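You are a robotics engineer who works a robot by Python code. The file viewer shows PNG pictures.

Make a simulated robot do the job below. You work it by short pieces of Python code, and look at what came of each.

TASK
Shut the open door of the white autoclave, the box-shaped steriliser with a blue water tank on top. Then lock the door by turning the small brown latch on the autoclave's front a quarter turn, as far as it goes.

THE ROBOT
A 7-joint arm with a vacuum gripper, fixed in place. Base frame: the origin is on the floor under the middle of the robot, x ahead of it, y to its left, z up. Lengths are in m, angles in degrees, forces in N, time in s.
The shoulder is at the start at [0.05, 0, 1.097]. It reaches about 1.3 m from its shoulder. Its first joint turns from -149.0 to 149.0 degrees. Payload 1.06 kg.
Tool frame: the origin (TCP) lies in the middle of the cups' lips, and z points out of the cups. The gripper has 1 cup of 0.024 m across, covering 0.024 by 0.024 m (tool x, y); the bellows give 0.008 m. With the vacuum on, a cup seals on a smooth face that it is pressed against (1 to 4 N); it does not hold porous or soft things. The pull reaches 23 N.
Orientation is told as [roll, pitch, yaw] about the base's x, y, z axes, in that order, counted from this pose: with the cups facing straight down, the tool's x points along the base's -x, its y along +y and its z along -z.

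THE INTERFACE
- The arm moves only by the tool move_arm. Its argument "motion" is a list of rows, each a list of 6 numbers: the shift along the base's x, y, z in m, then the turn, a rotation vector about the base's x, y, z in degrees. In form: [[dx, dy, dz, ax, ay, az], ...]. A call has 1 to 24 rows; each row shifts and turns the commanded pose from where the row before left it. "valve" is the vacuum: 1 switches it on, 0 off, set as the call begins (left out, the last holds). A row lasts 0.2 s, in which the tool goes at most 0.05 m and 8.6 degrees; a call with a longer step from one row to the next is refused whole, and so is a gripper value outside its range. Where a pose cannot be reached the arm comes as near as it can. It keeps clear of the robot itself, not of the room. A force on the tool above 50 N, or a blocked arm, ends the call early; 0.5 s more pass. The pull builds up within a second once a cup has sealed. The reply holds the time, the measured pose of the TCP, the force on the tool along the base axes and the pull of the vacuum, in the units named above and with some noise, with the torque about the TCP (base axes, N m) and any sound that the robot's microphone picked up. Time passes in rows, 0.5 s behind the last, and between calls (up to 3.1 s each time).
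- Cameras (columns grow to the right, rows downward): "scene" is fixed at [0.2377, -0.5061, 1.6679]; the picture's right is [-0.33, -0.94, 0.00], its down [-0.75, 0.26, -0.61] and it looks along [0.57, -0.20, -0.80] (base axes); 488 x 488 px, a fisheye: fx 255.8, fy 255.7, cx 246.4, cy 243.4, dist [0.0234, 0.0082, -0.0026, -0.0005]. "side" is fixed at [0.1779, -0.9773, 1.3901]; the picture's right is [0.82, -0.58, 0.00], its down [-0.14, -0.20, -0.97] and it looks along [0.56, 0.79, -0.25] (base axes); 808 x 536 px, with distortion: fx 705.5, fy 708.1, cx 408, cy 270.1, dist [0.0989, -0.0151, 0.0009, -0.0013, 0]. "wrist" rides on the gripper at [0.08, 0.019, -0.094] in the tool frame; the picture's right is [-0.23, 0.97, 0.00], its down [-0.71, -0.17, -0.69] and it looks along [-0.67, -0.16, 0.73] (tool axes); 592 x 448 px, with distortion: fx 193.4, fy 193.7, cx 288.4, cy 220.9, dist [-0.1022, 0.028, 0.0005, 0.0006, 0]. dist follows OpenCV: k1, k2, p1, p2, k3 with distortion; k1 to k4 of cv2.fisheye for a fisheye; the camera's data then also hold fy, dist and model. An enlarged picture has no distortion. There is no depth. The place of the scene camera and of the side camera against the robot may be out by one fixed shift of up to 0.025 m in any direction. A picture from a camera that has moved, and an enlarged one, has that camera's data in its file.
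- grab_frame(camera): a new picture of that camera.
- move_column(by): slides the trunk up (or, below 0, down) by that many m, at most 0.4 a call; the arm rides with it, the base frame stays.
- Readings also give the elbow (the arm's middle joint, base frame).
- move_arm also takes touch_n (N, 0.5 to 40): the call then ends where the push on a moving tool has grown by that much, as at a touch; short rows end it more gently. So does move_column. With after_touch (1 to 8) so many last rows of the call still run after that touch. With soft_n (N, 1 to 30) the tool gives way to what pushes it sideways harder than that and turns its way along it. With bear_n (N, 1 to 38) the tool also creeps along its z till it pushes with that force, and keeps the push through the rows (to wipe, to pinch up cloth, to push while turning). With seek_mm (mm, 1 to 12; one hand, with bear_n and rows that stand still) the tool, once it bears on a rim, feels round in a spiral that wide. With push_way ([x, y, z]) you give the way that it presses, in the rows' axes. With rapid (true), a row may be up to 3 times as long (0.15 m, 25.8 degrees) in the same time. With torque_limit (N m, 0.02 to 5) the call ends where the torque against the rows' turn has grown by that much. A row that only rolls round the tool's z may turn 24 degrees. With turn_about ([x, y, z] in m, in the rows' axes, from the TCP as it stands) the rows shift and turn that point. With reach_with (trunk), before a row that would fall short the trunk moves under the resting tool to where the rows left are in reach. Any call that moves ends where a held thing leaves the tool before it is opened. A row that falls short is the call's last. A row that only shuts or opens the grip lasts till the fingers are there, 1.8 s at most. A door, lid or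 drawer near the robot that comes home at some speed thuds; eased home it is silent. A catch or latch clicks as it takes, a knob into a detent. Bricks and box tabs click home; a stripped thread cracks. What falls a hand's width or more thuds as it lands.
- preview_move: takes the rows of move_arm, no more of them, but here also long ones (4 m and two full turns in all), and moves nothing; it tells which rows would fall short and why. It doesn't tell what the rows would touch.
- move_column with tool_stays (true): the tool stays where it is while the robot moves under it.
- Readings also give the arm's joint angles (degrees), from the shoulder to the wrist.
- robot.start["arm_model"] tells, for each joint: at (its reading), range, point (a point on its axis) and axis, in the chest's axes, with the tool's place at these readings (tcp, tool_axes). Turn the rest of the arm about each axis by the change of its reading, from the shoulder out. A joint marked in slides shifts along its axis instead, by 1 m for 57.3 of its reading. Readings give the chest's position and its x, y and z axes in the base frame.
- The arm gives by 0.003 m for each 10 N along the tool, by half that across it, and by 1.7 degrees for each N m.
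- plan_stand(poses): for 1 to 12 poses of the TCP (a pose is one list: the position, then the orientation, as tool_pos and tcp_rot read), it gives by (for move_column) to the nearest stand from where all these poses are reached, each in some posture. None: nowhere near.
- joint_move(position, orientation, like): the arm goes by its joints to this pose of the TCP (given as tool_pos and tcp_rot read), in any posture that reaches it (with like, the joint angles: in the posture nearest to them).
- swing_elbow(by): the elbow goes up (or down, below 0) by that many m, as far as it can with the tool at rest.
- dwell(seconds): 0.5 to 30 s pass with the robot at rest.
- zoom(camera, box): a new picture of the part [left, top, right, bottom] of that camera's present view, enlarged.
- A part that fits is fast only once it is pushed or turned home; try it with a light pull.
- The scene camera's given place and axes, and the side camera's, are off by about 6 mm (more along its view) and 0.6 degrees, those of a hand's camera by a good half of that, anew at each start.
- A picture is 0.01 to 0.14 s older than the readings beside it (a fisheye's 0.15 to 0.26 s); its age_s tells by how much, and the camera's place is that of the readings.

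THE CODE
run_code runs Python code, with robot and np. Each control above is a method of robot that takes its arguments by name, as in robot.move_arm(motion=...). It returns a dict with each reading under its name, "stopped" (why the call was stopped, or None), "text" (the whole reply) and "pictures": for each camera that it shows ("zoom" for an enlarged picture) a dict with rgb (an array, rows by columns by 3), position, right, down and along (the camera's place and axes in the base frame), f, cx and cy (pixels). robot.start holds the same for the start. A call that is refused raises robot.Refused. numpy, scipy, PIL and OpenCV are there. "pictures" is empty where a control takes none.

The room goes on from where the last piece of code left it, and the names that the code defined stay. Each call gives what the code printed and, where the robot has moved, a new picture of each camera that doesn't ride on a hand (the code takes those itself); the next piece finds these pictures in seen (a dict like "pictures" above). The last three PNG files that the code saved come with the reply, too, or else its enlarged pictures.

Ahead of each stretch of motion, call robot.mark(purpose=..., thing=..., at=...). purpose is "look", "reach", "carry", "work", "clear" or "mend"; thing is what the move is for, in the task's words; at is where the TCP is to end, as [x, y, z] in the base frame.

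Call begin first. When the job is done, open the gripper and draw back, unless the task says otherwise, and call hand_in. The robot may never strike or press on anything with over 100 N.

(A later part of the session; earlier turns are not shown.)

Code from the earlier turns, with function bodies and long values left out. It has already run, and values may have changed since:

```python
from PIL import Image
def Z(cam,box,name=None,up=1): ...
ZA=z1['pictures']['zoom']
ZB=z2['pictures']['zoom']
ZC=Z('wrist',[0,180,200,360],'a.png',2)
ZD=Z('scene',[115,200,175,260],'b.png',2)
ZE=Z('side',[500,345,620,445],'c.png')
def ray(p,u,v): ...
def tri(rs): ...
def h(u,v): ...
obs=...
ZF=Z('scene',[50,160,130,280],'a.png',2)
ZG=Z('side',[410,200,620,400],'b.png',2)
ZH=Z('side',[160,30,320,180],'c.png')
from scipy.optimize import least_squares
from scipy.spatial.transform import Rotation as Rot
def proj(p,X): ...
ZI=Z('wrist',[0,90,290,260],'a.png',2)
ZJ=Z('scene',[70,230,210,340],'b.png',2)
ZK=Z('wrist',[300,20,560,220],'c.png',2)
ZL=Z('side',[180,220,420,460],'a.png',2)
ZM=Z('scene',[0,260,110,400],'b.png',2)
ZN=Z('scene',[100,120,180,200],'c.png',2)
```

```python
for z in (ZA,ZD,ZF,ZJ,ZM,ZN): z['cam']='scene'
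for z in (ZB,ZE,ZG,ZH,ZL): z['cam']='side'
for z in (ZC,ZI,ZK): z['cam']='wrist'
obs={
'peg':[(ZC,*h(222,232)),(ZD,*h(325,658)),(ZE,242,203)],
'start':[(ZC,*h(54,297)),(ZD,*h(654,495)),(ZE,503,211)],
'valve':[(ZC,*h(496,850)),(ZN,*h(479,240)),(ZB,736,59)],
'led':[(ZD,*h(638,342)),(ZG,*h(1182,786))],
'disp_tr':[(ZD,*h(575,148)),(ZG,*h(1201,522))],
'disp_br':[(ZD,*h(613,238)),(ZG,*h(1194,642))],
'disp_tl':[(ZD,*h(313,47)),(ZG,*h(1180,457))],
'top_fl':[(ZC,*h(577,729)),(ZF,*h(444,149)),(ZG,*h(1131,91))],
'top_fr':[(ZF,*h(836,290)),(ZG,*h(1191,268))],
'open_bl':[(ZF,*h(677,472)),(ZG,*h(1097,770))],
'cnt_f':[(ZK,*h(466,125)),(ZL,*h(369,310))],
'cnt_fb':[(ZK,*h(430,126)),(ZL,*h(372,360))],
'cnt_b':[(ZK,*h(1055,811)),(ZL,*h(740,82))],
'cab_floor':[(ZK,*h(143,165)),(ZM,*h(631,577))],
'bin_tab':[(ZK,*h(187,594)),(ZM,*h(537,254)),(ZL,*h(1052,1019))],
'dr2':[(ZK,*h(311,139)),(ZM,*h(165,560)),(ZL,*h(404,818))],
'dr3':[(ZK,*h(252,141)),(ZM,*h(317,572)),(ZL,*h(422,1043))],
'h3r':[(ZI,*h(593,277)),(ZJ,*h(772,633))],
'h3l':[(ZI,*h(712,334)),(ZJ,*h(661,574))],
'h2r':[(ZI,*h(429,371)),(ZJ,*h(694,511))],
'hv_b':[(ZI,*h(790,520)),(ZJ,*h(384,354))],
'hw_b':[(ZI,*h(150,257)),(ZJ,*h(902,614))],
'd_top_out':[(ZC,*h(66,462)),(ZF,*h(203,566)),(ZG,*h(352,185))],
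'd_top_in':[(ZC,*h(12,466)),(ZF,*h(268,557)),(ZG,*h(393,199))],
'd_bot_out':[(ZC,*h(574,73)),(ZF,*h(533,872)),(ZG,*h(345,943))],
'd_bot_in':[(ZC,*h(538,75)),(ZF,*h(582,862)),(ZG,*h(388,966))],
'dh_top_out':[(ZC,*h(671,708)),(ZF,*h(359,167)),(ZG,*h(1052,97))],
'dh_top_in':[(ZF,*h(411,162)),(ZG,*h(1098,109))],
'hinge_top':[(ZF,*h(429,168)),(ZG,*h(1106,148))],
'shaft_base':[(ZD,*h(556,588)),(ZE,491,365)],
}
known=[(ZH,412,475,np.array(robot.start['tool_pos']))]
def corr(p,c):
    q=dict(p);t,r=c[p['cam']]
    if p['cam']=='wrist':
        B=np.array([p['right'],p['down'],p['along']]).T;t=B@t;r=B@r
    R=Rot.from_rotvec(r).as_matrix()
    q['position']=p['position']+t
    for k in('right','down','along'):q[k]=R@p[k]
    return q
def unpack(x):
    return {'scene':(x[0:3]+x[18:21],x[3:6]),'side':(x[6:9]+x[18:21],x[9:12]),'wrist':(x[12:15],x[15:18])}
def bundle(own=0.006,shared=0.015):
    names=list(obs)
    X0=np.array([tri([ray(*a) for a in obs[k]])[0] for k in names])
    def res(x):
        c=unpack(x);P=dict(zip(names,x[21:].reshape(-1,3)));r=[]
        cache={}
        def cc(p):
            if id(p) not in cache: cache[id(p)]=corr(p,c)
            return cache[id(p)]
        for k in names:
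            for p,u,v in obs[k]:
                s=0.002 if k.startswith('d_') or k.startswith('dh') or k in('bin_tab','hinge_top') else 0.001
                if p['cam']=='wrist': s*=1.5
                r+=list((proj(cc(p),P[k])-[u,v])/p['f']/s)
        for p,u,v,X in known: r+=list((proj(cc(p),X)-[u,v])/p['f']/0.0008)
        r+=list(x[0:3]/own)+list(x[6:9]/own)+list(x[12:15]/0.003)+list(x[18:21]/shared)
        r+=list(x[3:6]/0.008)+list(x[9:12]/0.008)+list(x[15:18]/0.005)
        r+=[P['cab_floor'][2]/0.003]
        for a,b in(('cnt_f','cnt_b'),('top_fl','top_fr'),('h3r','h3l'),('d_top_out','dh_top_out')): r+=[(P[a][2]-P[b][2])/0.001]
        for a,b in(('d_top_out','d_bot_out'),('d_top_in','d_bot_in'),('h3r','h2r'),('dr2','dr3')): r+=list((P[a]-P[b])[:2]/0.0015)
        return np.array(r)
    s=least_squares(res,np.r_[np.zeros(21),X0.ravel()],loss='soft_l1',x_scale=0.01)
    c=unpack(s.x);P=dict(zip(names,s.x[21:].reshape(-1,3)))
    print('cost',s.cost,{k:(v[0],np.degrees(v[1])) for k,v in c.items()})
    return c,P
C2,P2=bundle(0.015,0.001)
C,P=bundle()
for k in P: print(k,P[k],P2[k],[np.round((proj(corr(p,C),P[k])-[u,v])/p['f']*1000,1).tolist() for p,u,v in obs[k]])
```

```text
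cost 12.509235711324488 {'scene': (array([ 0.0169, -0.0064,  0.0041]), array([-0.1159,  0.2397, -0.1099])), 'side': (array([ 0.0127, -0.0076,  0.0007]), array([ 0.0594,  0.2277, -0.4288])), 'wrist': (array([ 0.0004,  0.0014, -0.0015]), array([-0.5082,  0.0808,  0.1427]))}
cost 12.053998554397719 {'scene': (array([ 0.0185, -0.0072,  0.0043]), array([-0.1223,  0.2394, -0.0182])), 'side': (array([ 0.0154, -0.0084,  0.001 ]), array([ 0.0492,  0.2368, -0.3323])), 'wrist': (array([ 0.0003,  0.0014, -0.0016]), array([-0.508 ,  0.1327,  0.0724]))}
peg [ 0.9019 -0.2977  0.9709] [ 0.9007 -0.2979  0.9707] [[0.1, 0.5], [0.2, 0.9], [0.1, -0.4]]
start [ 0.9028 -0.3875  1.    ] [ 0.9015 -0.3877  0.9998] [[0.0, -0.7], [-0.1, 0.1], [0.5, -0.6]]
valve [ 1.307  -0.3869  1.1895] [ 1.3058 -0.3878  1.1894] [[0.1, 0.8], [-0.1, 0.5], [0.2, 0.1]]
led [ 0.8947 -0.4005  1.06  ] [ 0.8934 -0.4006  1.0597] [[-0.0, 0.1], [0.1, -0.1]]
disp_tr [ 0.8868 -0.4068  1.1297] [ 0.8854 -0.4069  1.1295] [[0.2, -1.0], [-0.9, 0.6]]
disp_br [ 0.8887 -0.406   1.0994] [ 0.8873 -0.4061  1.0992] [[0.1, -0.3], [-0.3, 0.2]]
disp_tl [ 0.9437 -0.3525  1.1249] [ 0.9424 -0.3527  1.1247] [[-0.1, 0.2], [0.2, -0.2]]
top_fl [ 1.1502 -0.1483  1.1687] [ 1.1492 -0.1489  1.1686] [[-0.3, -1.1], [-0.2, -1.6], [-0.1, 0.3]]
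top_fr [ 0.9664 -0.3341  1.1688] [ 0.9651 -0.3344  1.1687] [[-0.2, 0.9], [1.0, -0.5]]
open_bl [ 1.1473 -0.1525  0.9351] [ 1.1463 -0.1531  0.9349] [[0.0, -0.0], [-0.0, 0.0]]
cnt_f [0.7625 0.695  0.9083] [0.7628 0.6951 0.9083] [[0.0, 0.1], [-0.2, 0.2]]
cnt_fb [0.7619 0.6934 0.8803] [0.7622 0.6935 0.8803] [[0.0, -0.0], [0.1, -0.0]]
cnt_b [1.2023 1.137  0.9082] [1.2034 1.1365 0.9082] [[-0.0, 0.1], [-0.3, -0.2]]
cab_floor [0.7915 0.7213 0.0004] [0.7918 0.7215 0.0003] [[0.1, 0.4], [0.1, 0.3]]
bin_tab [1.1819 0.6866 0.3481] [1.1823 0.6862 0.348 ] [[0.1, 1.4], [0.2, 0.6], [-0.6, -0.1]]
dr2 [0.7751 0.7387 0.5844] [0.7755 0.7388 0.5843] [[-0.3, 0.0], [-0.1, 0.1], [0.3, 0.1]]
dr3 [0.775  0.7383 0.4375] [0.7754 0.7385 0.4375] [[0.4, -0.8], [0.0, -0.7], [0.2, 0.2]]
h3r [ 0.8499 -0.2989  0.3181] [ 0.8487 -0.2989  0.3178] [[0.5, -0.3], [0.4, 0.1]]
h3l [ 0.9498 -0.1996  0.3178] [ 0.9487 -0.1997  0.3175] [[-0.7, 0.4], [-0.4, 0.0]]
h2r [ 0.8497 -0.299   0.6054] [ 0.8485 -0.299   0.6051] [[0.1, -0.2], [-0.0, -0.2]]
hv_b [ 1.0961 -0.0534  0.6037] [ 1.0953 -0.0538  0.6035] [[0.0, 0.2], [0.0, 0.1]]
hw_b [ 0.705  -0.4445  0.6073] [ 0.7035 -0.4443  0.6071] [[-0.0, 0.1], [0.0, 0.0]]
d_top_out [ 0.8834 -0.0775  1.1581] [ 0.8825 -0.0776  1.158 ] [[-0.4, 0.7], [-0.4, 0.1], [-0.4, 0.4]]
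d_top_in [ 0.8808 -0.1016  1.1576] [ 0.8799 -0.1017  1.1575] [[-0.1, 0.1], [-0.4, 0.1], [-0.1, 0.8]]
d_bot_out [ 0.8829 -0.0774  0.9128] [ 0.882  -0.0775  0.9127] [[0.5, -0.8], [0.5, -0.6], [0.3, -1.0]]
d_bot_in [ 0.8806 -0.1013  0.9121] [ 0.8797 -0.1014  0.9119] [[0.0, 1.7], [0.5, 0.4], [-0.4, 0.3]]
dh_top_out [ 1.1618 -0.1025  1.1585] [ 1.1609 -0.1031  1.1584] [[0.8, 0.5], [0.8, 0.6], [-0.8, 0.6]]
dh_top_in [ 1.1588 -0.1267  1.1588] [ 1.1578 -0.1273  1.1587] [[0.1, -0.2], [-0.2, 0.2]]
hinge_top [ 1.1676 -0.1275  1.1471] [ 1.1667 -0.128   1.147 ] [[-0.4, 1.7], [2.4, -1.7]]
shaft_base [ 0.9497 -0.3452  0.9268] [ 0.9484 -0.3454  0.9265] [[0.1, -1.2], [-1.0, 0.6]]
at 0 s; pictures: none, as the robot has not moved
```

```python
def unit(v): v=np.array(v,float);return v/np.linalg.norm(v)
up=np.array([0,0,1.])
a=P['top_fl']-P['top_fr'];a[2]=0;a=unit(a);n=np.cross(up,a)
dd=(P['d_top_out']+P['d_top_in']-P['dh_top_out']-P['dh_top_in']);dd[2]=0;dd=unit(dd);dn=np.cross(dd,up)
print('a',a,'n',n,'dd',dd,'dn',dn,'open',np.degrees(np.arccos(-a@dd)))
def plane(p,u,v,X0,N):
    o,d=ray(corr(p,C),u,v);return o+d*((X0-o)@N)/(d@N)
H=np.array([1.163,-0.129,0])
F0=P['d_top_out']+0.002*dn
def dl(X): return np.array([(X-H)@dd,(X-H)@dn,X[2]])
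for k in('d_top_out','d_top_in','dh_top_out','dh_top_in','hinge_top'):print(k,dl(P[k]))
for uv in [(641,272),(737,302),(777,381),(750,472),(662,539),(546,533),(483,438),(530,322)]:
    print('bolt',dl(plane(ZC,*h(*uv),F0+0.003*dn,dn)))
for uv in [(430,430),(640,240),(590,587),(800,400)]: print('rim',dl(plane(ZC,*h(*uv),F0+0.003*dn,dn)))
for uv in [(303,341),(512,172)]: print('handle foot',dl(plane(ZC,*h(*uv),F0,dn)))
for o in ([(ZC,*h(365,330)),(ZF,*h(240,657)),(ZG,*h(330,385))],[(ZC,*h(560,170)),(ZF,*h(388,787)),(ZG,*h(330,692))]):
    X,e=tri([ray(corr(p,C),u,v) for p,u,v in o]);print('handle corner',dl(X),e)
S=P['shaft_base']
def fl(X): return np.array([(X-S)@a,(X-S)@n,X[2]])
for k in('peg','start','led','top_fl','top_fr','open_bl','disp_tl','disp_br'):print(k,fl(P[k]))
print('H',fl(H))
for uv in[(372,358),(341,358),(350,206),(242,171),(242,235),(362,163),(353,393)]: print(uv,fl(plane(ZE,*uv,S,a)))
```

```text
a [0.7032 0.711  0.    ] n [-0.711   0.7032  0.    ] dd [-0.996   0.0898  0.    ] dn [ 0.0898  0.996  -0.    ] open 50.46837625847682
d_top_out [0.2831 0.0262 1.1581]
d_top_in [0.2835 0.0019 1.1576]
dh_top_out [0.0036 0.0262 1.1585]
dh_top_in [0.0044 0.0019 1.1588]
hinge_top [-0.0045  0.002   1.1471]
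bolt [0.1859 0.0312 0.979 ]
bolt [0.1299 0.0312 0.9557]
bolt [0.0741 0.0312 0.9789]
bolt [0.0523 0.0312 1.0343]
bolt [0.0751 0.0312 1.09  ]
bolt [0.1307 0.0312 1.1128]
bolt [0.186  0.0312 1.0899]
bolt [0.2089 0.0312 1.0346]
rim [0.2059 0.0312 1.0975]
rim [0.1987 0.0312 0.965 ]
rim [0.0931 0.0312 1.1253]
rim [0.0516 0.0312 0.9791]
handle foot [0.2663 0.0282 1.09  ]
handle foot [0.2658 0.0282 0.9786]
handle corner [0.2681 0.0603 1.0878] [1.1, 0.7, 1.8]
handle corner [0.2671 0.0614 0.9827] [0.9, 0.8, 0.9]
peg [0.0002 0.0674 0.9709]
start [-0.063   0.0035  1.    ]
led [-0.0779  0.0002  1.06  ]
top_fl [ 0.281  -0.0041  1.1687]
top_fr [ 0.0197 -0.0041  1.1688]
open_bl [ 0.2759 -0.005   0.9351]
disp_tl [-0.0094 -0.0009  1.1249]
disp_br [-0.0861  0.0006  1.0994]
H [0.3037 0.0004 0.    ]
(372, 358) [0.     0.0307 0.9273]
(341, 358) [0.     0.039  0.9267]
(350, 206) [0.     0.0386 0.9715]
(242, 171) [0.     0.0678 0.9798]
(242, 235) [-0.      0.0671  0.9611]
(362, 163) [-0.      0.036   0.9842]
(353, 393) [0.     0.0353 0.9165]
at 0 s; pictures: none, as the robot has not moved
```

```python
R00=np.diag([-1.,1,-1])
def Rof(rpy): return Rot.from_euler('xyz',rpy,degrees=True).as_matrix()@R00
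def rpy(R): return Rot.from_matrix(R@R00.T).as_euler('xyz',degrees=True)
def Rz(d): return Rot.from_euler('z',d,degrees=True).as_matrix()
def Rtool(z): z=unit(z);x=unit(up-z*(up@z));return np.array([x,np.cross(z,x),z]).T
def rows(poses):
    out=[]
    for (p0,R0),(p1,R1) in zip(poses[:-1],poses[1:]):
        out.append([float(v) for v in np.r_[p1-p0,Rot.from_matrix(R1@R0.T).as_rotvec(degrees=True)]])
    return out
def ease(N,k0=3,k1=3):
    w=np.array([min(1,(i+1)/(k0+1),(N-i)/(k1+1)) for i in range(N)]);return np.r_[0,np.cumsum(w)/w.sum()]
def bez(ps,t):
    ps=[np.array(p,float) for p in ps]
    while len(ps)>1: ps=[(1-t)*p+t*q for p,q in zip(ps[:-1],ps[1:])]
    return ps[0]
def doorpose(th,gap=0,r=0.225,z=0.957):
    R=Rz(th);return H+R@(dd*r+dn*(0.0282+gap))+up*z,Rtool(-R@dn)
p0=np.array(robot.start['tool_pos']);R0=Rof(robot.start['tcp_rot'])
p1,R1=doorpose(0,0.03)
rv=Rot.from_matrix(R1@R0.T).as_rotvec()
app=[(bez([p0,p1+dn*0.27+up*0.03,p1],t),Rot.from_rotvec(rv*t).as_matrix()@R0) for t in ease(18)]
m=rows(app);print(np.abs(np.linalg.norm(np.array(m)[:,:3],axis=1)).max(),np.linalg.norm(np.array(m)[:,3:],axis=1).max(),p1,rpy(R1))
print(robot.preview_move(motion=m)['text'])
ex=[app[-1]]+[doorpose(t) for t in(0,25,50.5)]+[(S+n*0.09+up*0.04-a*0.03,Rtool(-n)),(S+n*0.046+up*0.04-a*0.03,Rtool(-n)),(S+n*0.046+up*0.02+a*0.04,Rtool(-n))]
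print(robot.preview_move(motion=m+rows(ex))['text'])
```

```text
solution.py:74: UserWarning: Gimbal lock detected. Setting third angle to zero since it is not possible to uniquely determine all angles.
0.049733025193391706 7.804411842779095 [ 0.9441 -0.0508  0.957 ] [-84.8479  90.       0.    ]
would fall short: row 4, 5, 6, 7, 8, 9, 10, 11, 12, 13, 14, 15, 16, 17, 18 (row 4: joint 6 at its end (1 is at the shoulder); short by 0.048 m and 8.0 degrees; another posture of the arm reaches the last pose; with reach_with the robot looks for a place from which the rows are in reach)
would fall short: row 4, 5, 6, 7, 8, 9, 10, 11, 12, 13, 14, 15, 16, 17, 18, 19, 20, 21, 22, 23, 24 (row 4: joint 6 at its end (1 is at the shoulder); short by 0.048 m and 8.0 degrees; another posture of the arm reaches the last pose; with reach_with the robot looks for a place from which the rows are in reach)
at 0 s; pictures: scene, side
```

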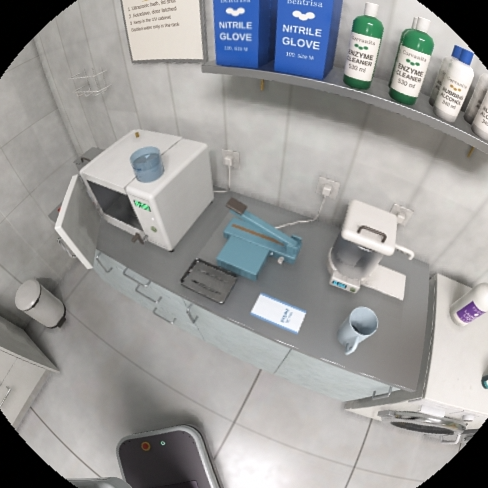

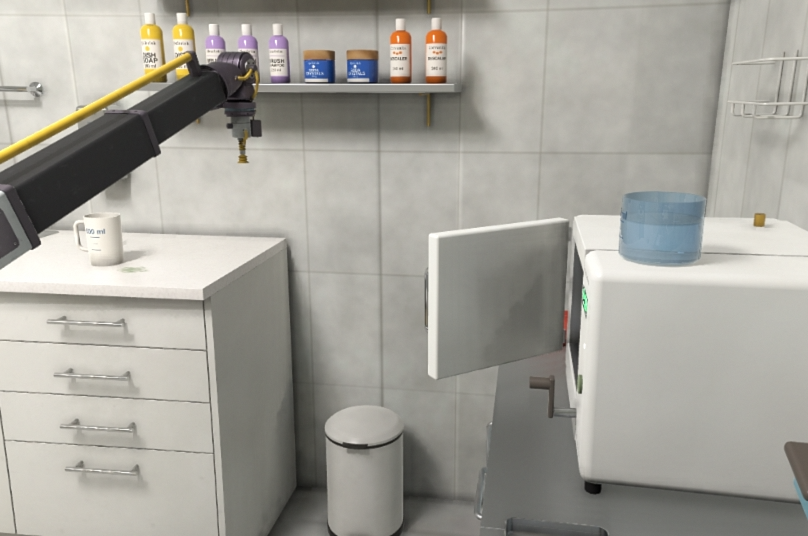

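```python
import warnings;warnings.filterwarnings('ignore')
AM=robot.start['arm_model'];CH=np.array(robot.start['chest position'])
def fk(q,ch=CH):
    T=np.eye(4)
    for i in range(7):
        d=np.radians(q[i]-AM['at'][i]);ax=unit(AM['axis'][i]);pt=np.array(AM['point'][i]);M=np.eye(4)
        if AM['slides'][i]: M[:3,3]=ax*d
        else: M[:3,:3]=Rot.from_rotvec(ax*d).as_matrix();M[:3,3]=pt-M[:3,:3]@pt
        T=T@M
    return ch+T[:3,:3]@np.array(AM['tcp'])+T[:3,3],T[:3,:3]@np.array(AM['tool_axes']).T
def ik(p,R,q0):
    def r(q):
        pp,RR=fk(q);return np.r_[(pp-p)*100,Rot.from_matrix(RR@R.T).as_rotvec()*30,(q-q0)*1e-3]
    return least_squares(r,np.array(q0,float)).x
q0=np.array(AM['at']);q=q0
for p,R in app+ex[1:]:
    q=ik(p,R,q);print(np.round(q,1))
    if p is app[-1][0]: q1=q
app=[fk(q0+(q1-q0)*t) for t in ease(19)];app[0]=(p0,R0);app[-1]=(p1,R1)
for p,R in app: print(p,dl(p))
m=rows(app);print(np.linalg.norm(np.array(m)[:,:3],axis=1).max(),np.linalg.norm(np.array(m)[:,3:],axis=1).max())
print(robot.preview_move(motion=m+rows([ex[i] for i in(0,1,2,3,5,6)]))['text'])
```

```text
[ -32.8  110.2   15.4   11.9    0.1 -110.2   32.8]
[ -32.2  109.6   15.5   11.9   -0.2 -111.2   31. ]
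[ -31.   108.5   15.6   12.    -1.1 -113.2   27.4]
[ -29.4  106.8   15.8   12.2   -2.9 -116.1   21.8]
[ -27.4  104.6   16.1   12.5   -6.3 -119.6   14. ]
[ -25.7  102.4   16.3   12.7  -10.8 -122.7    6. ]
[ -24.   100.3   16.5   13.   -16.3 -125.2   -2.5]
[ -22.6   98.2   16.7   13.1  -22.6 -127.   -11.3]
[ -21.2   96.2   16.8   13.3  -29.6 -127.9  -20.3]
[ -19.8   94.2   16.9   13.3  -37.1 -128.1  -29.4]
[ -18.5   92.3   16.9   13.3  -44.8 -127.3  -38.3]
[ -17.3   90.5   16.8   13.2  -52.4 -125.7  -46.8]
[ -15.9   88.7   16.6   13.   -59.7 -123.2  -54.6]
[ -14.5   86.9   16.3   12.8  -66.7 -120.   -61.8]
[ -13.1   85.3   16.    12.4  -73.2 -116.1  -68.3]
[ -11.5   83.7   15.6   12.   -79.3 -111.6  -74. ]
[ -10.2   82.5   15.2   11.6  -83.7 -107.8  -77.8]
[  -9.2   81.8   14.9   11.4  -86.5 -105.1  -80.1]
[  -8.8   81.4   14.8   11.2  -87.9 -103.8  -81.2]
[  -6.9   81.4   14.6   11.   -88.2 -102.   -81.2]
[ -0.1  80.4  12.1   8.5 -93.4 -70.6 -79.9]
[   9.5   80.2   11.6    8.  -103.6  -36.3  -73.4]
[  13.9   79.5    8.4    4.8 -107.   -32.3  -70.1]
[  15.7   80.     9.5    5.9 -107.3  -30.5  -70.1]
[  11.1   79.1   10.6    7.  -106.   -35.1  -70.7]
[0.8029 0.4868 1.2332] [0.4139 0.581  1.2332]
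[0.8082 0.4793 1.2249] [0.408  0.574  1.2249]
[0.8205 0.4629 1.211 ] [0.3942 0.5587 1.211 ]
[0.8379 0.4374 1.1909] [0.3746 0.5349 1.1909]
[0.859  0.4023 1.1654] [0.3505 0.5018 1.1654]
[0.8776 0.3661 1.1414] [0.3287 0.4675 1.1414]
[0.8939 0.3293 1.1191] [0.3092 0.4323 1.1191]
[0.9077 0.2921 1.0984] [0.2921 0.3965 1.0984]
[0.9193 0.2549 1.0793] [0.2771 0.3605 1.0793]
[0.9288 0.218  1.0617] [0.2644 0.3246 1.0617]
[0.9363 0.1817 1.0455] [0.2537 0.2891 1.0455]
[0.9419 0.1462 1.0307] [0.245  0.2542 1.0307]
[0.9458 0.1118 1.0171] [0.238  0.2203 1.0171]
[0.9481 0.0786 1.0046] [0.2327 0.1875 1.0046]
[0.9491 0.0469 0.993 ] [0.2288 0.156  0.993 ]
[0.9489 0.0168 0.9821] [0.2264 0.126  0.9821]
[ 0.9476 -0.0116  0.9718] [0.2251 0.0976 0.9718]
[ 0.9461 -0.0317  0.9643] [0.2248 0.0774 0.9643]
[ 0.9448 -0.0446  0.9594] [0.2249 0.0645 0.9594]
[ 0.9441 -0.0508  0.957 ] [0.225  0.0582 0.957 ]
0.048254219544613064 9.156454225071345
would fall short: row 8, 9, 10, 11, 12, 13, 14, 15, 16, 17, 18, 19, 20, 21, 22, 23, 24 (row 8: the arm would meet the robot's body; short by 0.043 m and 7.0 degrees; another posture of the arm reaches the last pose; with reach_with the robot looks for a place from which the rows are in reach)
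at 0 s; pictures: scene, side
```

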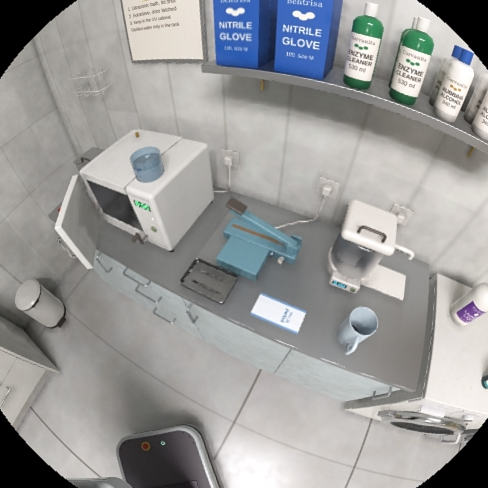

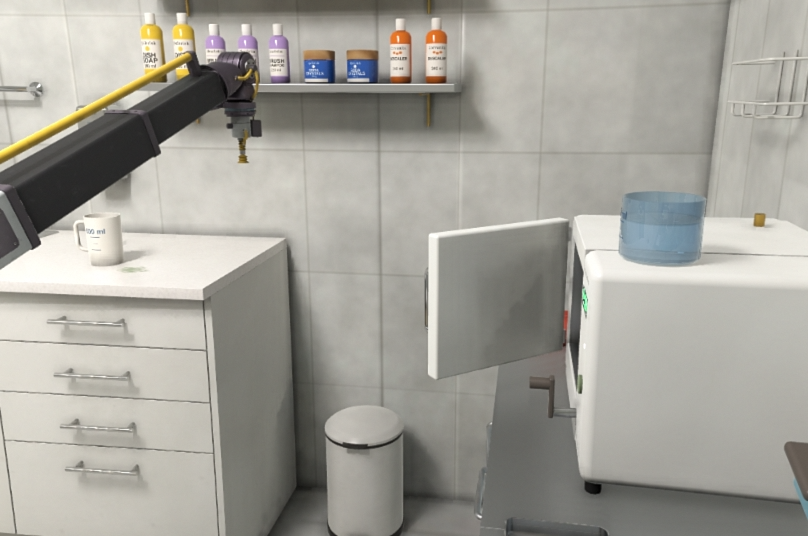

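```python
def jpath(q1,bump=0,N=21,end=None):
    ps=[]
    for t in ease(N):
        q=q0+(q1-q0)*t;q[5]+=bump*np.sin(np.pi*t);ps.append(fk(q))
    ps[0]=(p0,R0);return ps
for bump in(0,8,15,25):
    print('bump',bump,robot.preview_move(motion=rows(jpath(q1,bump)))['text'])
for j7 in(8.8,32,98.8):
    qq=q1.copy();qq[6]=j7
    print('j7',j7,robot.preview_move(motion=rows(jpath(qq,0)))['text'])
```

```text
bump 0 would fall short: row 8, 9, 10, 11, 12, 13, 14, 15, 16, 17, 18, 19, 20, 21 (row 8: the arm would meet the robot's body; short by 0.011 m and 2.0 degrees; another posture of the arm reaches the last pose; with reach_with the robot looks for a place from which the rows are in reach)
bump 8 every row is in reach
bump 15 every row is in reach
bump 25 every row is in reach
j7 8.8 every row is in reach
j7 32 every row is in reach
j7 98.8 every row is in reach
at 0 s; pictures: scene, side
```

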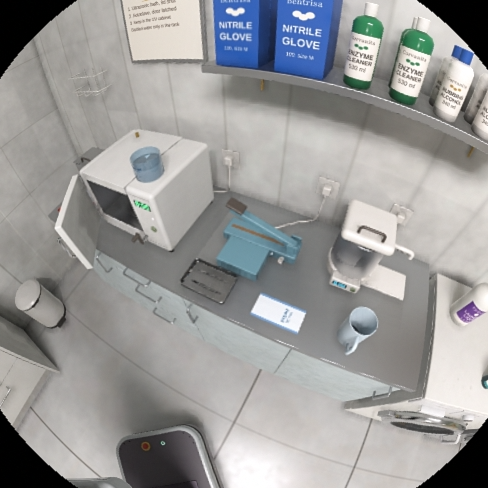

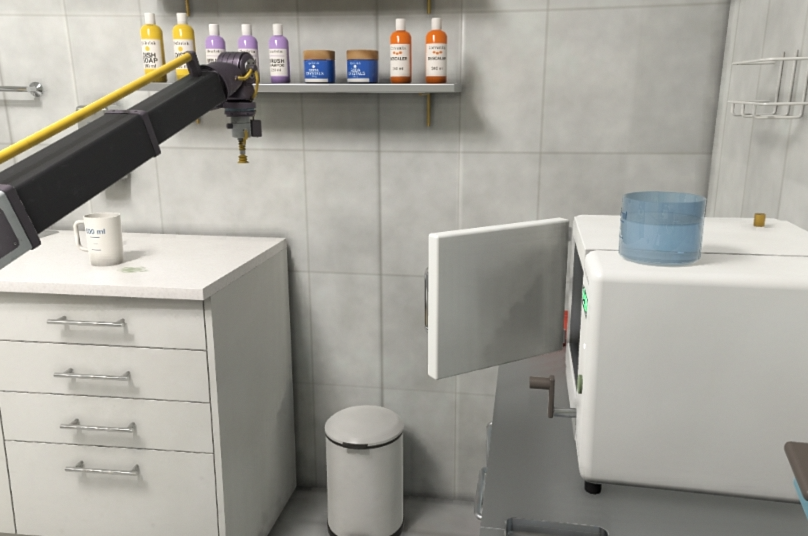

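```python
A0=jpath(q1,0);A1=jpath(q1,13)
app=[(u[0],v[1]) for u,v in zip(A0,A1)];app[-1]=(p1,R1)
m=rows(app);print(np.linalg.norm(np.array(m)[:,:3],axis=1).max(),np.linalg.norm(np.array(m)[:,3:],axis=1).max())
t=robot.preview_move(motion=m+rows([ex[i] for i in(0,2,3,5)]))['text'];print(t)
if t.startswith('every'):
    robot.mark(purpose='reach',thing='door of the autoclave',at=p1.tolist())
    r=robot.move_arm(motion=m,valve=0);print(r['text']);cur=app[-1]
    W1=robot.grab_frame(camera='wrist')['pictures']['wrist']
    Image.fromarray(W1['rgb']).resize((1184,896),Image.BICUBIC).save('a.png')
    ZO=Z('scene',[20,180,130,330],'b.png',2);ZO['cam']='scene'
```

```text
0.04309449736947511 9.02952075236507
every row is in reach
Traceback (most recent call last):
  File "code11", line 8, in <module>
    r=robot.move_arm(motion=m,valve=0);print(r['text']);cur=app[-1]
Refused: row 14 steps farther than a row can; nothing moved
at 0 s; pictures: scene, side
```

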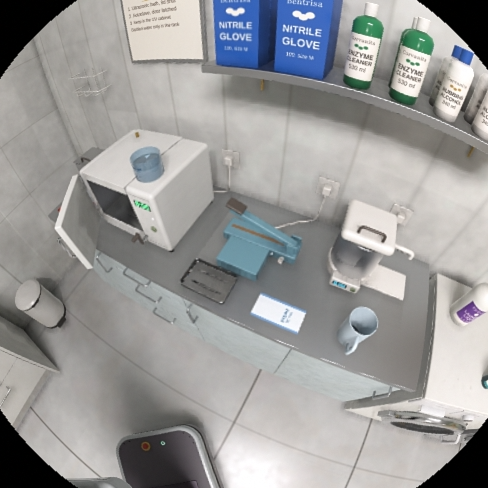

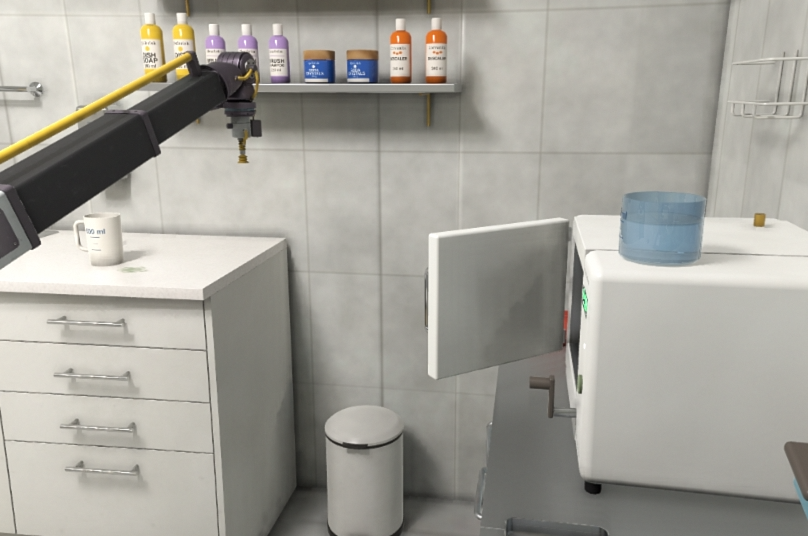

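```python
A0=jpath(q1,0,23);A1=jpath(q1,13,23)
app=[(u[0],v[1]) for u,v in zip(A0,A1)];app[-1]=(p1,R1)
m=rows(app);print(np.linalg.norm(np.array(m)[:,:3],axis=1).max(),np.linalg.norm(np.array(m)[:,3:],axis=1).max())
t=robot.preview_move(motion=m)['text'];print(t)
if t.startswith('every'):
    robot.mark(purpose='reach',thing='door of the autoclave',at=p1.tolist())
    r=robot.move_arm(motion=m,valve=0);print(r['text']);cur=app[-1]
    W1=robot.grab_frame(camera='wrist')['pictures']['wrist']
    Image.fromarray(W1['rgb']).resize((1184,896),Image.BICUBIC).save('a.png')
    ZO=Z('scene',[20,180,130,330],'b.png',2);ZO['cam']='scene'
```

```text
0.03892740108598816 8.12709020941557
every row is in reach
time: 5.1
tool_pos: [0.9448, -0.0532, 0.9557]
tcp_rot: [-68.3, 89.7, 16.5]
wrist_force: [-0.7, 0.3, -0.3]
torque: [0.02, -0.03, 0.0]
pull: 0.1
joint angles: [-8.7, 81.3, 14.5, 11.5, -87.8, -103.6, -80.8]
elbow: [0.8655, 0.1252, 0.9724]
joints allow a turn about the tool's z of: [250.0, -90.0]
trunk travel left (down, up): [-0.592, 0.118]
chest position: [-0.0015, 0.0007, 1.0964]
chest axes: [[1.0, 0.0, 0.0001], [0.0, 1.0, -0.0001], [-0.0001, 0.0001, 1.0]]
(488, 488, 3) {'f': 599.8, 'cx': 761.5, 'cy': 203.1}
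at 5 s; pictures: scene, side, a.png, b.png
```

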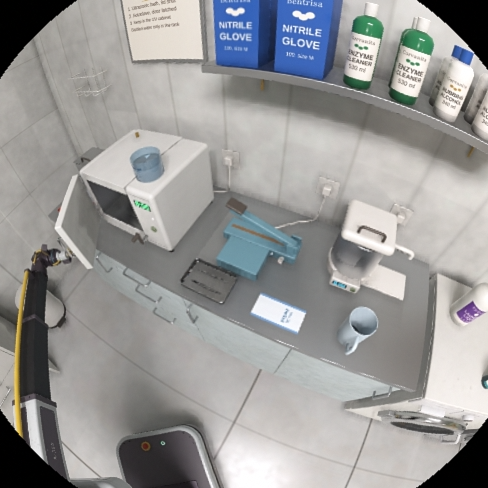

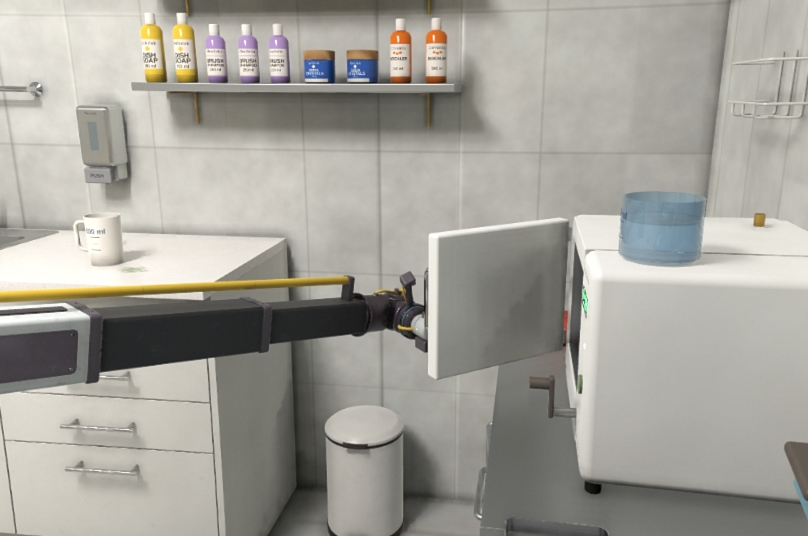

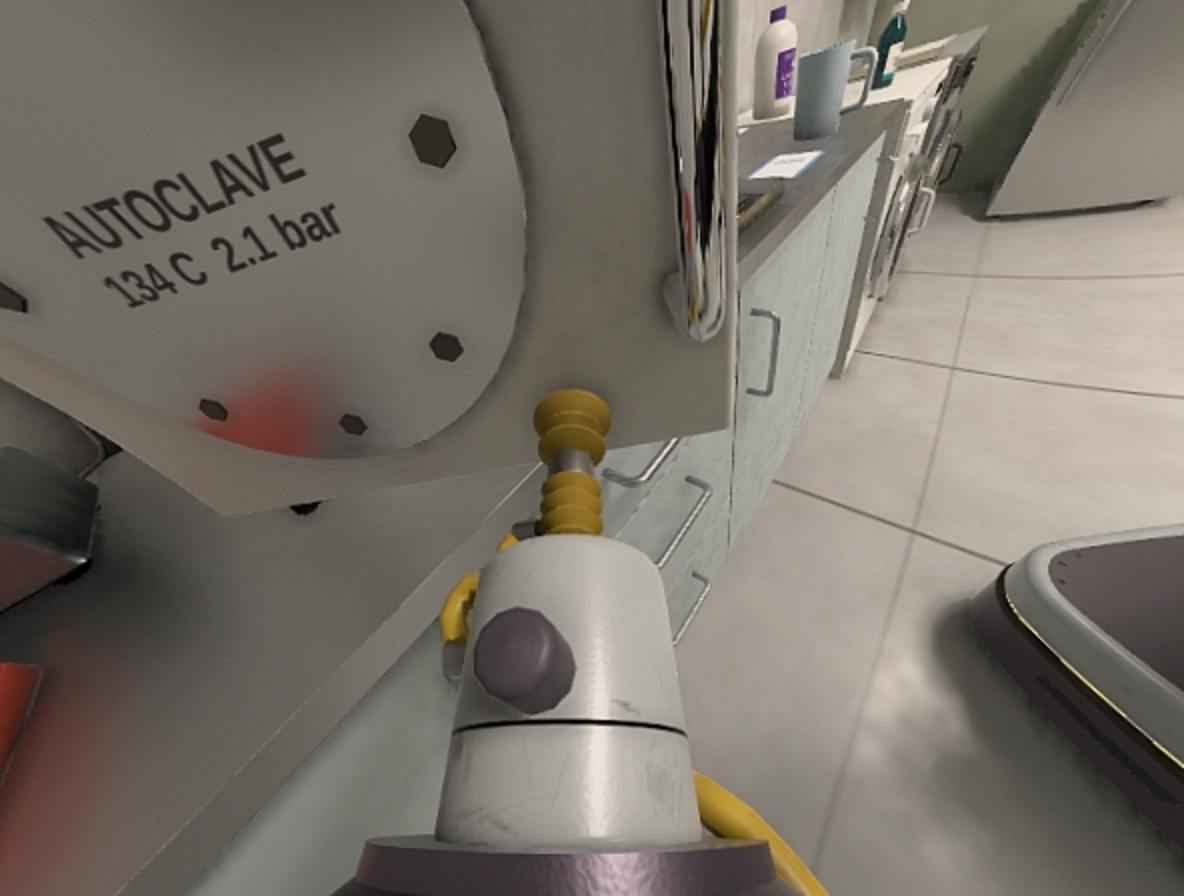

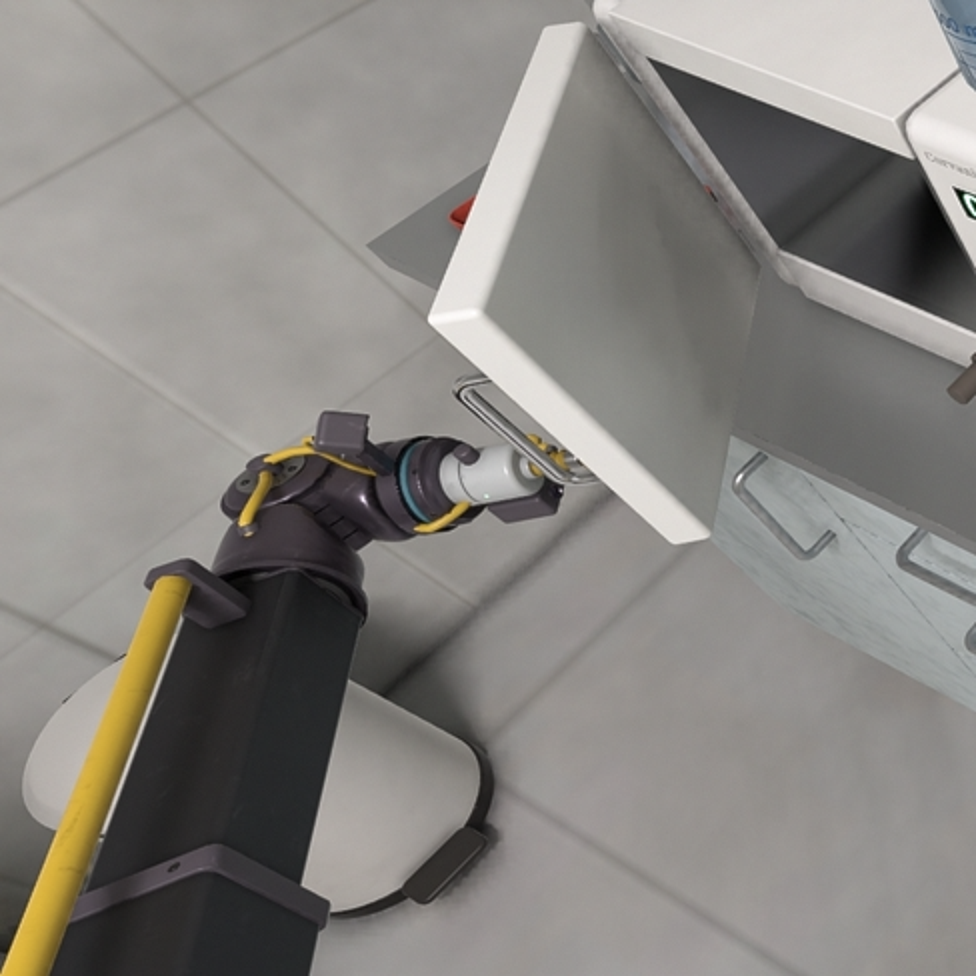

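```python
import cv2
def und(p,u,v):
    K=np.array([[p['f'],0,p['cx']],[0,p['fy'],p['cy']],[0,0,1]])
    x=cv2.undistortPointsIter(np.array([[[u,v]]],float),K,p['dist'],None,K,(3,100,1e-9)) if hasattr(cv2,'undistortPointsIter') else cv2.undistortPoints(np.array([[[u,v]]],float),K,p['dist'],P=K)
    return x[0,0]
W1['cam']='wrist';print(W1['position'])
pairs={'b1':((432,140),(483,438)),'b2':((446,346),(530,322)),'b3':((352,424),(641,272)),'b4':((213,409),(737,302))}
for k,(uv,uv0) in pairs.items():
    obs[k]=[(W1,*und(W1,*h(*uv))),(ZC,*h(*uv0))]
    X,e=tri([ray(corr(p,C),u,v) for p,u,v in obs[k]]);print(k,dl(X),e,dl(plane(*obs[k][0],F0+0.003*dn,dn)))
print(dl(plane(W1,*und(W1,*h(728,428)),F0,dn)))
```

```text
[0.9323 0.043  1.0345]
b1 [ 0.16   -0.055   1.0462] [21.3, 21.3] [0.2071 0.0312 1.0356]
b2 [-0.2175 -0.7828  0.6083] [11.9, 11.9] [0.1837 0.0312 0.9787]
b3 [0.253  0.1567 1.0469] [8.3, 8.3] [0.1263 0.0312 0.9553]
b4 [0.1846 0.1128 1.0131] [3.0, 3.0] [0.0696 0.0312 0.9787]
[0.283  0.0282 0.9111]
at 5 s; pictures: none, as the robot has not moved
```

```python
for k,uv0 in zip(pairs,[(530,322),(641,272),(737,302),(777,381)]): obs[k][1]=(ZC,*h(*uv0))
L=0.03+np.radians(45)*0.225
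w=np.array([4,7,8,8,8,9]+[11]*12+[9,7,5,3],float);ss=np.r_[0,np.cumsum(w)/w.sum()]*L
ps=[doorpose(0,0.03-s) if s<0.03 else doorpose(np.degrees((s-0.03)/0.225)) for s in ss]
m=rows(ps);t=robot.preview_move(motion=m)['text'];print(t)
if t.startswith('every'):
    robot.mark(purpose='work',thing='door of the autoclave',at=doorpose(50.5)[0].tolist())
    r=robot.move_arm(motion=m);print(r['text']);cur=ps[-1];print(cur[0])
    W2=robot.grab_frame(camera='wrist')['pictures']['wrist'];W2['cam']='wrist'
    Image.fromarray(W2['rgb']).resize((1184,896),Image.BICUBIC).save('a.png')
    ZP=Z('side',[440,310,620,450],'b.png',2);ZP['cam']='side'
    ZQ=Z('scene',[85,195,165,275],'c.png',2);ZQ['cam']='scene'
```

```text
every row is in reach
time: 10.2
tool_pos: [0.9719, -0.2523, 0.9559]
tcp_rot: [51.2, 89.9, -178.6]
wrist_force: [0.1, -0.7, 0.1]
torque: [-0.02, 0.05, -0.05]
pull: 0.0
joint angles: [7.4, 80.1, 11.1, 8.2, -100.5, -43.4, -75.6]
elbow: [0.7523, -0.0922, 0.972]
joints allow a turn about the tool's z of: [240.0, -90.0]
trunk travel left (down, up): [-0.592, 0.118]
chest position: [-0.0013, 0.0006, 1.0963]
chest axes: [[1.0, 0.0, -0.0001], [0.0, 1.0, 0.0], [0.0001, 0.0, 1.0]]
heard: click
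[ 0.9722 -0.2515  0.957 ]
(539, 808, 3) {'f': 2741.7, 'cx': -66.6, 'cy': -153.0}
(488, 488, 3) {'f': 1215.1, 'cx': 887.1, 'cy': 290.5}
at 10 s; pictures: scene, side, a.png, b.png, c.png
```

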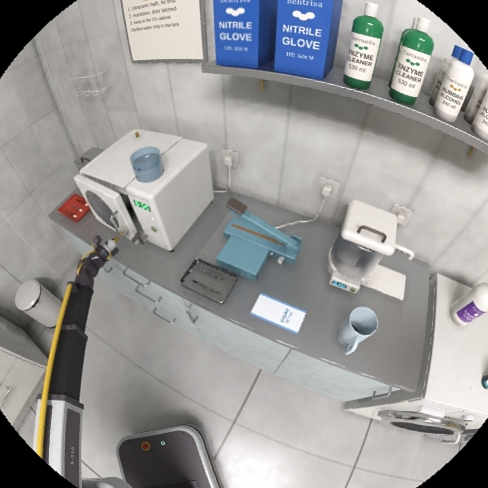

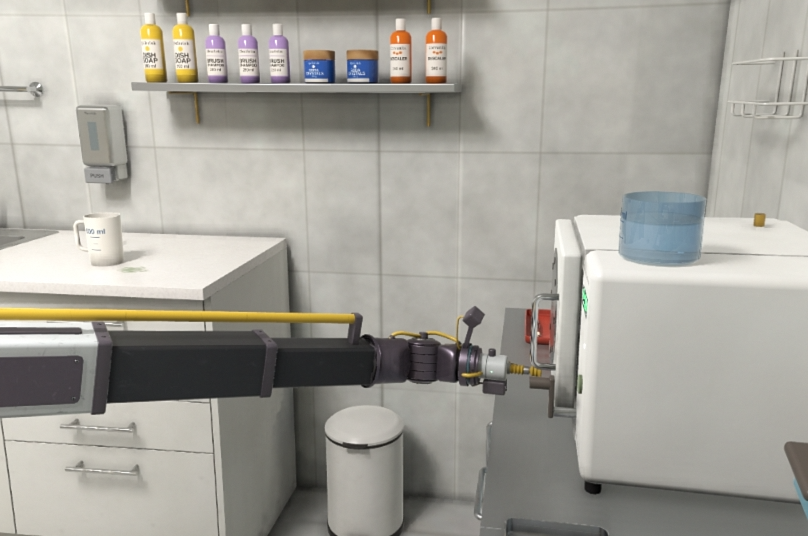

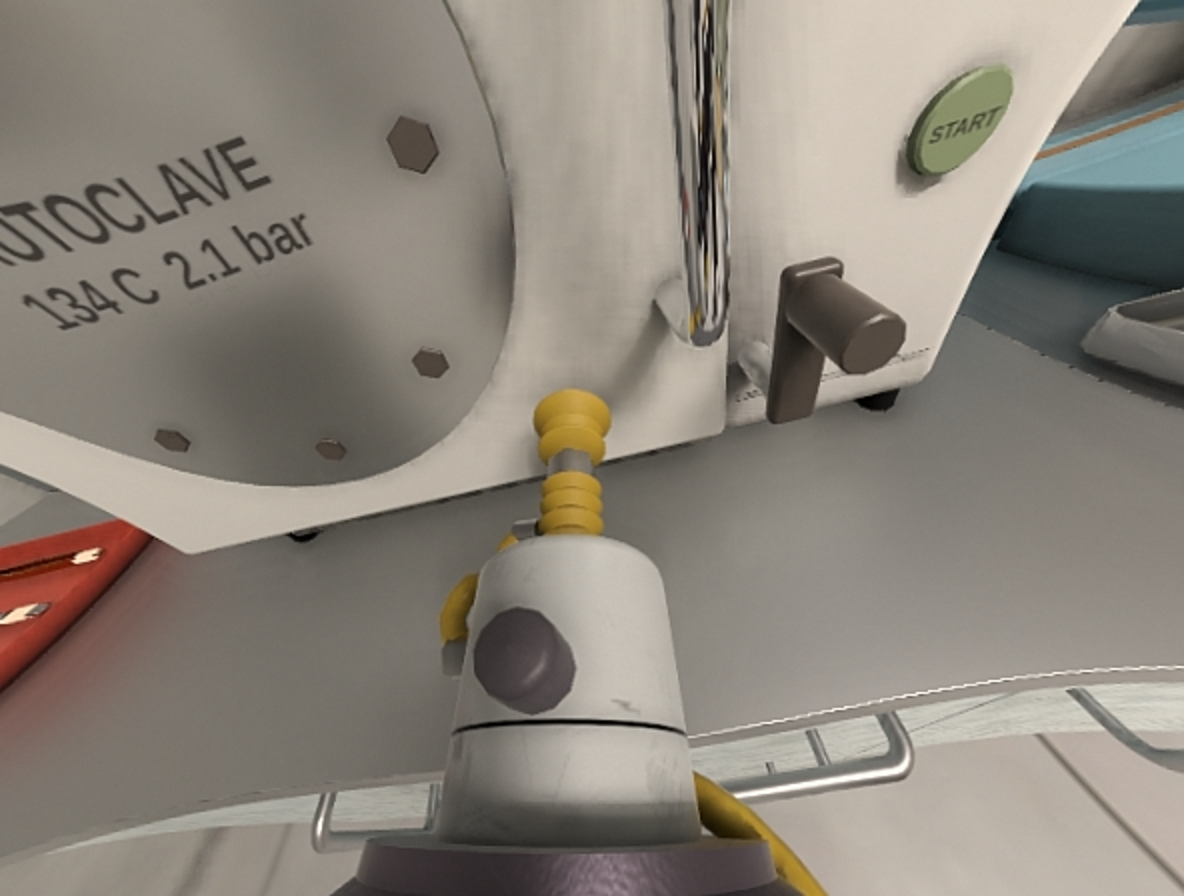

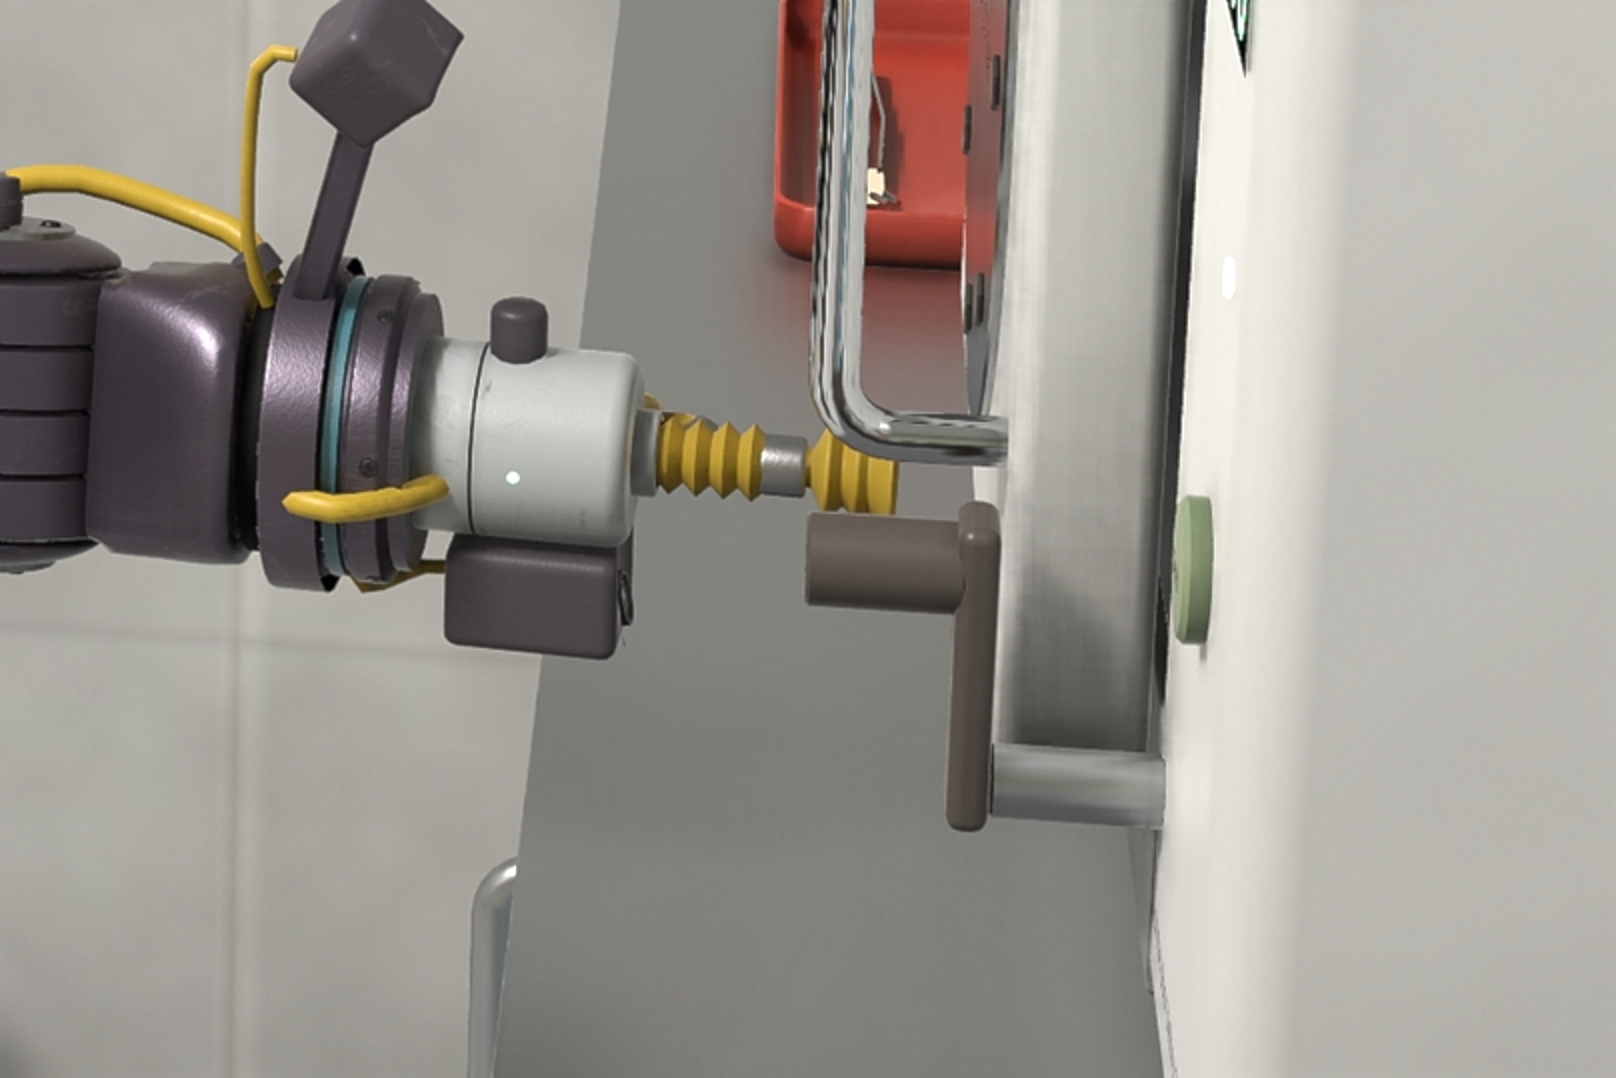

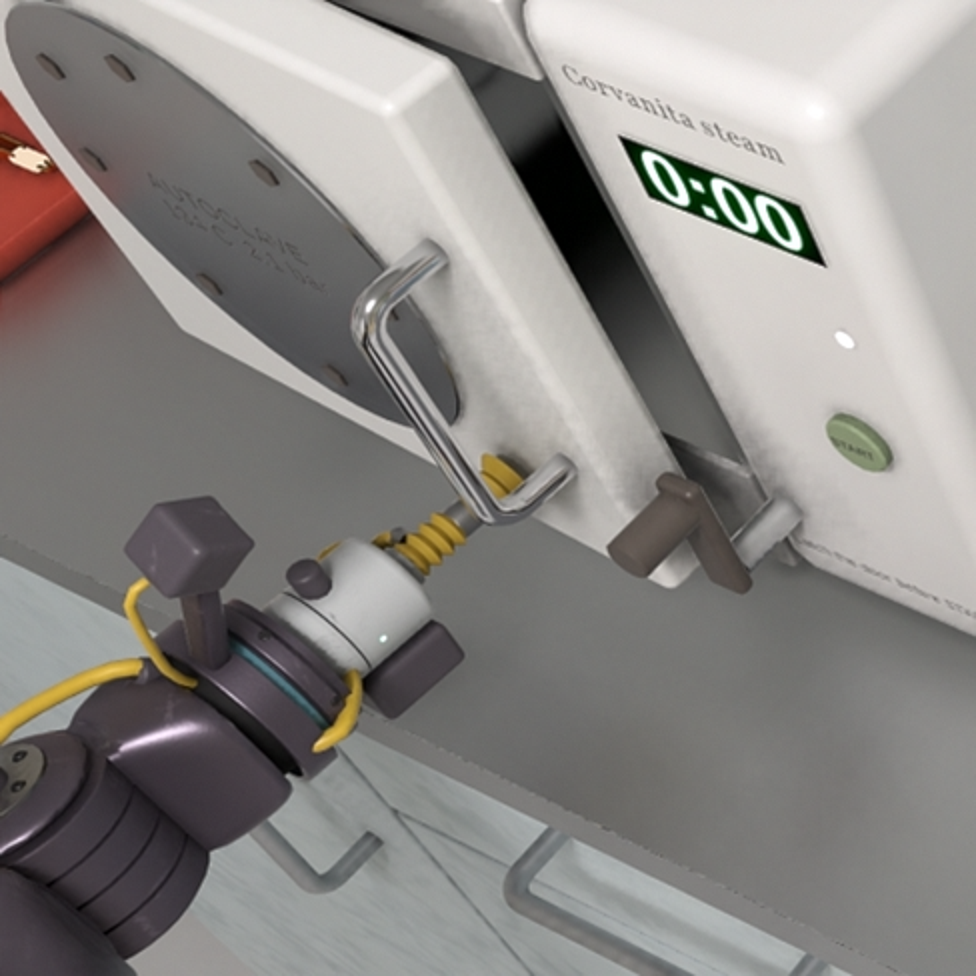

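```python
ZR=Z('wrist',[310,20,530,230],'a.png',2);ZR['cam']='wrist'
ZS=Z('side',[520,205,640,290],'b.png',2);ZS['cam']='side'
ZT=Z('scene',[65,160,145,240],'c.png',2);ZT['cam']='scene'
g=robot.grab_frame(camera='wrist');print(g['text'])
print(proj(corr(ZP,C),r['tool_pos'])*2+.5,proj(corr(ZQ,C),r['tool_pos'])*2+.5,proj(corr(W2,C),r['tool_pos'])*2+.5)
for k in('peg','start'):print(k,proj(corr(ZR,C),P[k])*2+.5)
for th in(49,50.5):
  for k in('d_top_out','d_top_in','dh_top_out'):
    X=H+Rz(th)@(P[k]-H);print(th,k,proj(corr(ZS,C),X)*2+.5,proj(corr(ZT,C),X)*2+.5)
```

```text
(450, 592, 3) {'f': 376.8, 'cx': 16.1, 'cy': 431.2}
(539, 808, 3) {'f': 4498.1, 'cx': -685.4, 'cy': 412.4}
(488, 488, 3) {'f': 1058.2, 'cx': 928.5, 'cy': 464.7}
taken
[892.4268 472.207 ] [506.9969 478.1864] [578.1803 413.7031]
peg [646.9914 650.7914]
start [848.8799 183.145 ]
49 d_top_out [539.971  639.5309] [681.3992 505.917 ]
49 d_top_in [760.6464 652.8077] [732.9039 467.2425]
49 dh_top_out [506.9153 192.9622] [156.4203 285.4738]
50.5 d_top_out [607.4212 643.2677] [698.1505 494.0395]
50.5 d_top_in [828.5635 655.2967] [747.8175 455.2337]
50.5 dh_top_out [507.7188 193.8448] [157.8215 285.8209]
at 10 s; pictures: a.png, b.png, c.png
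```

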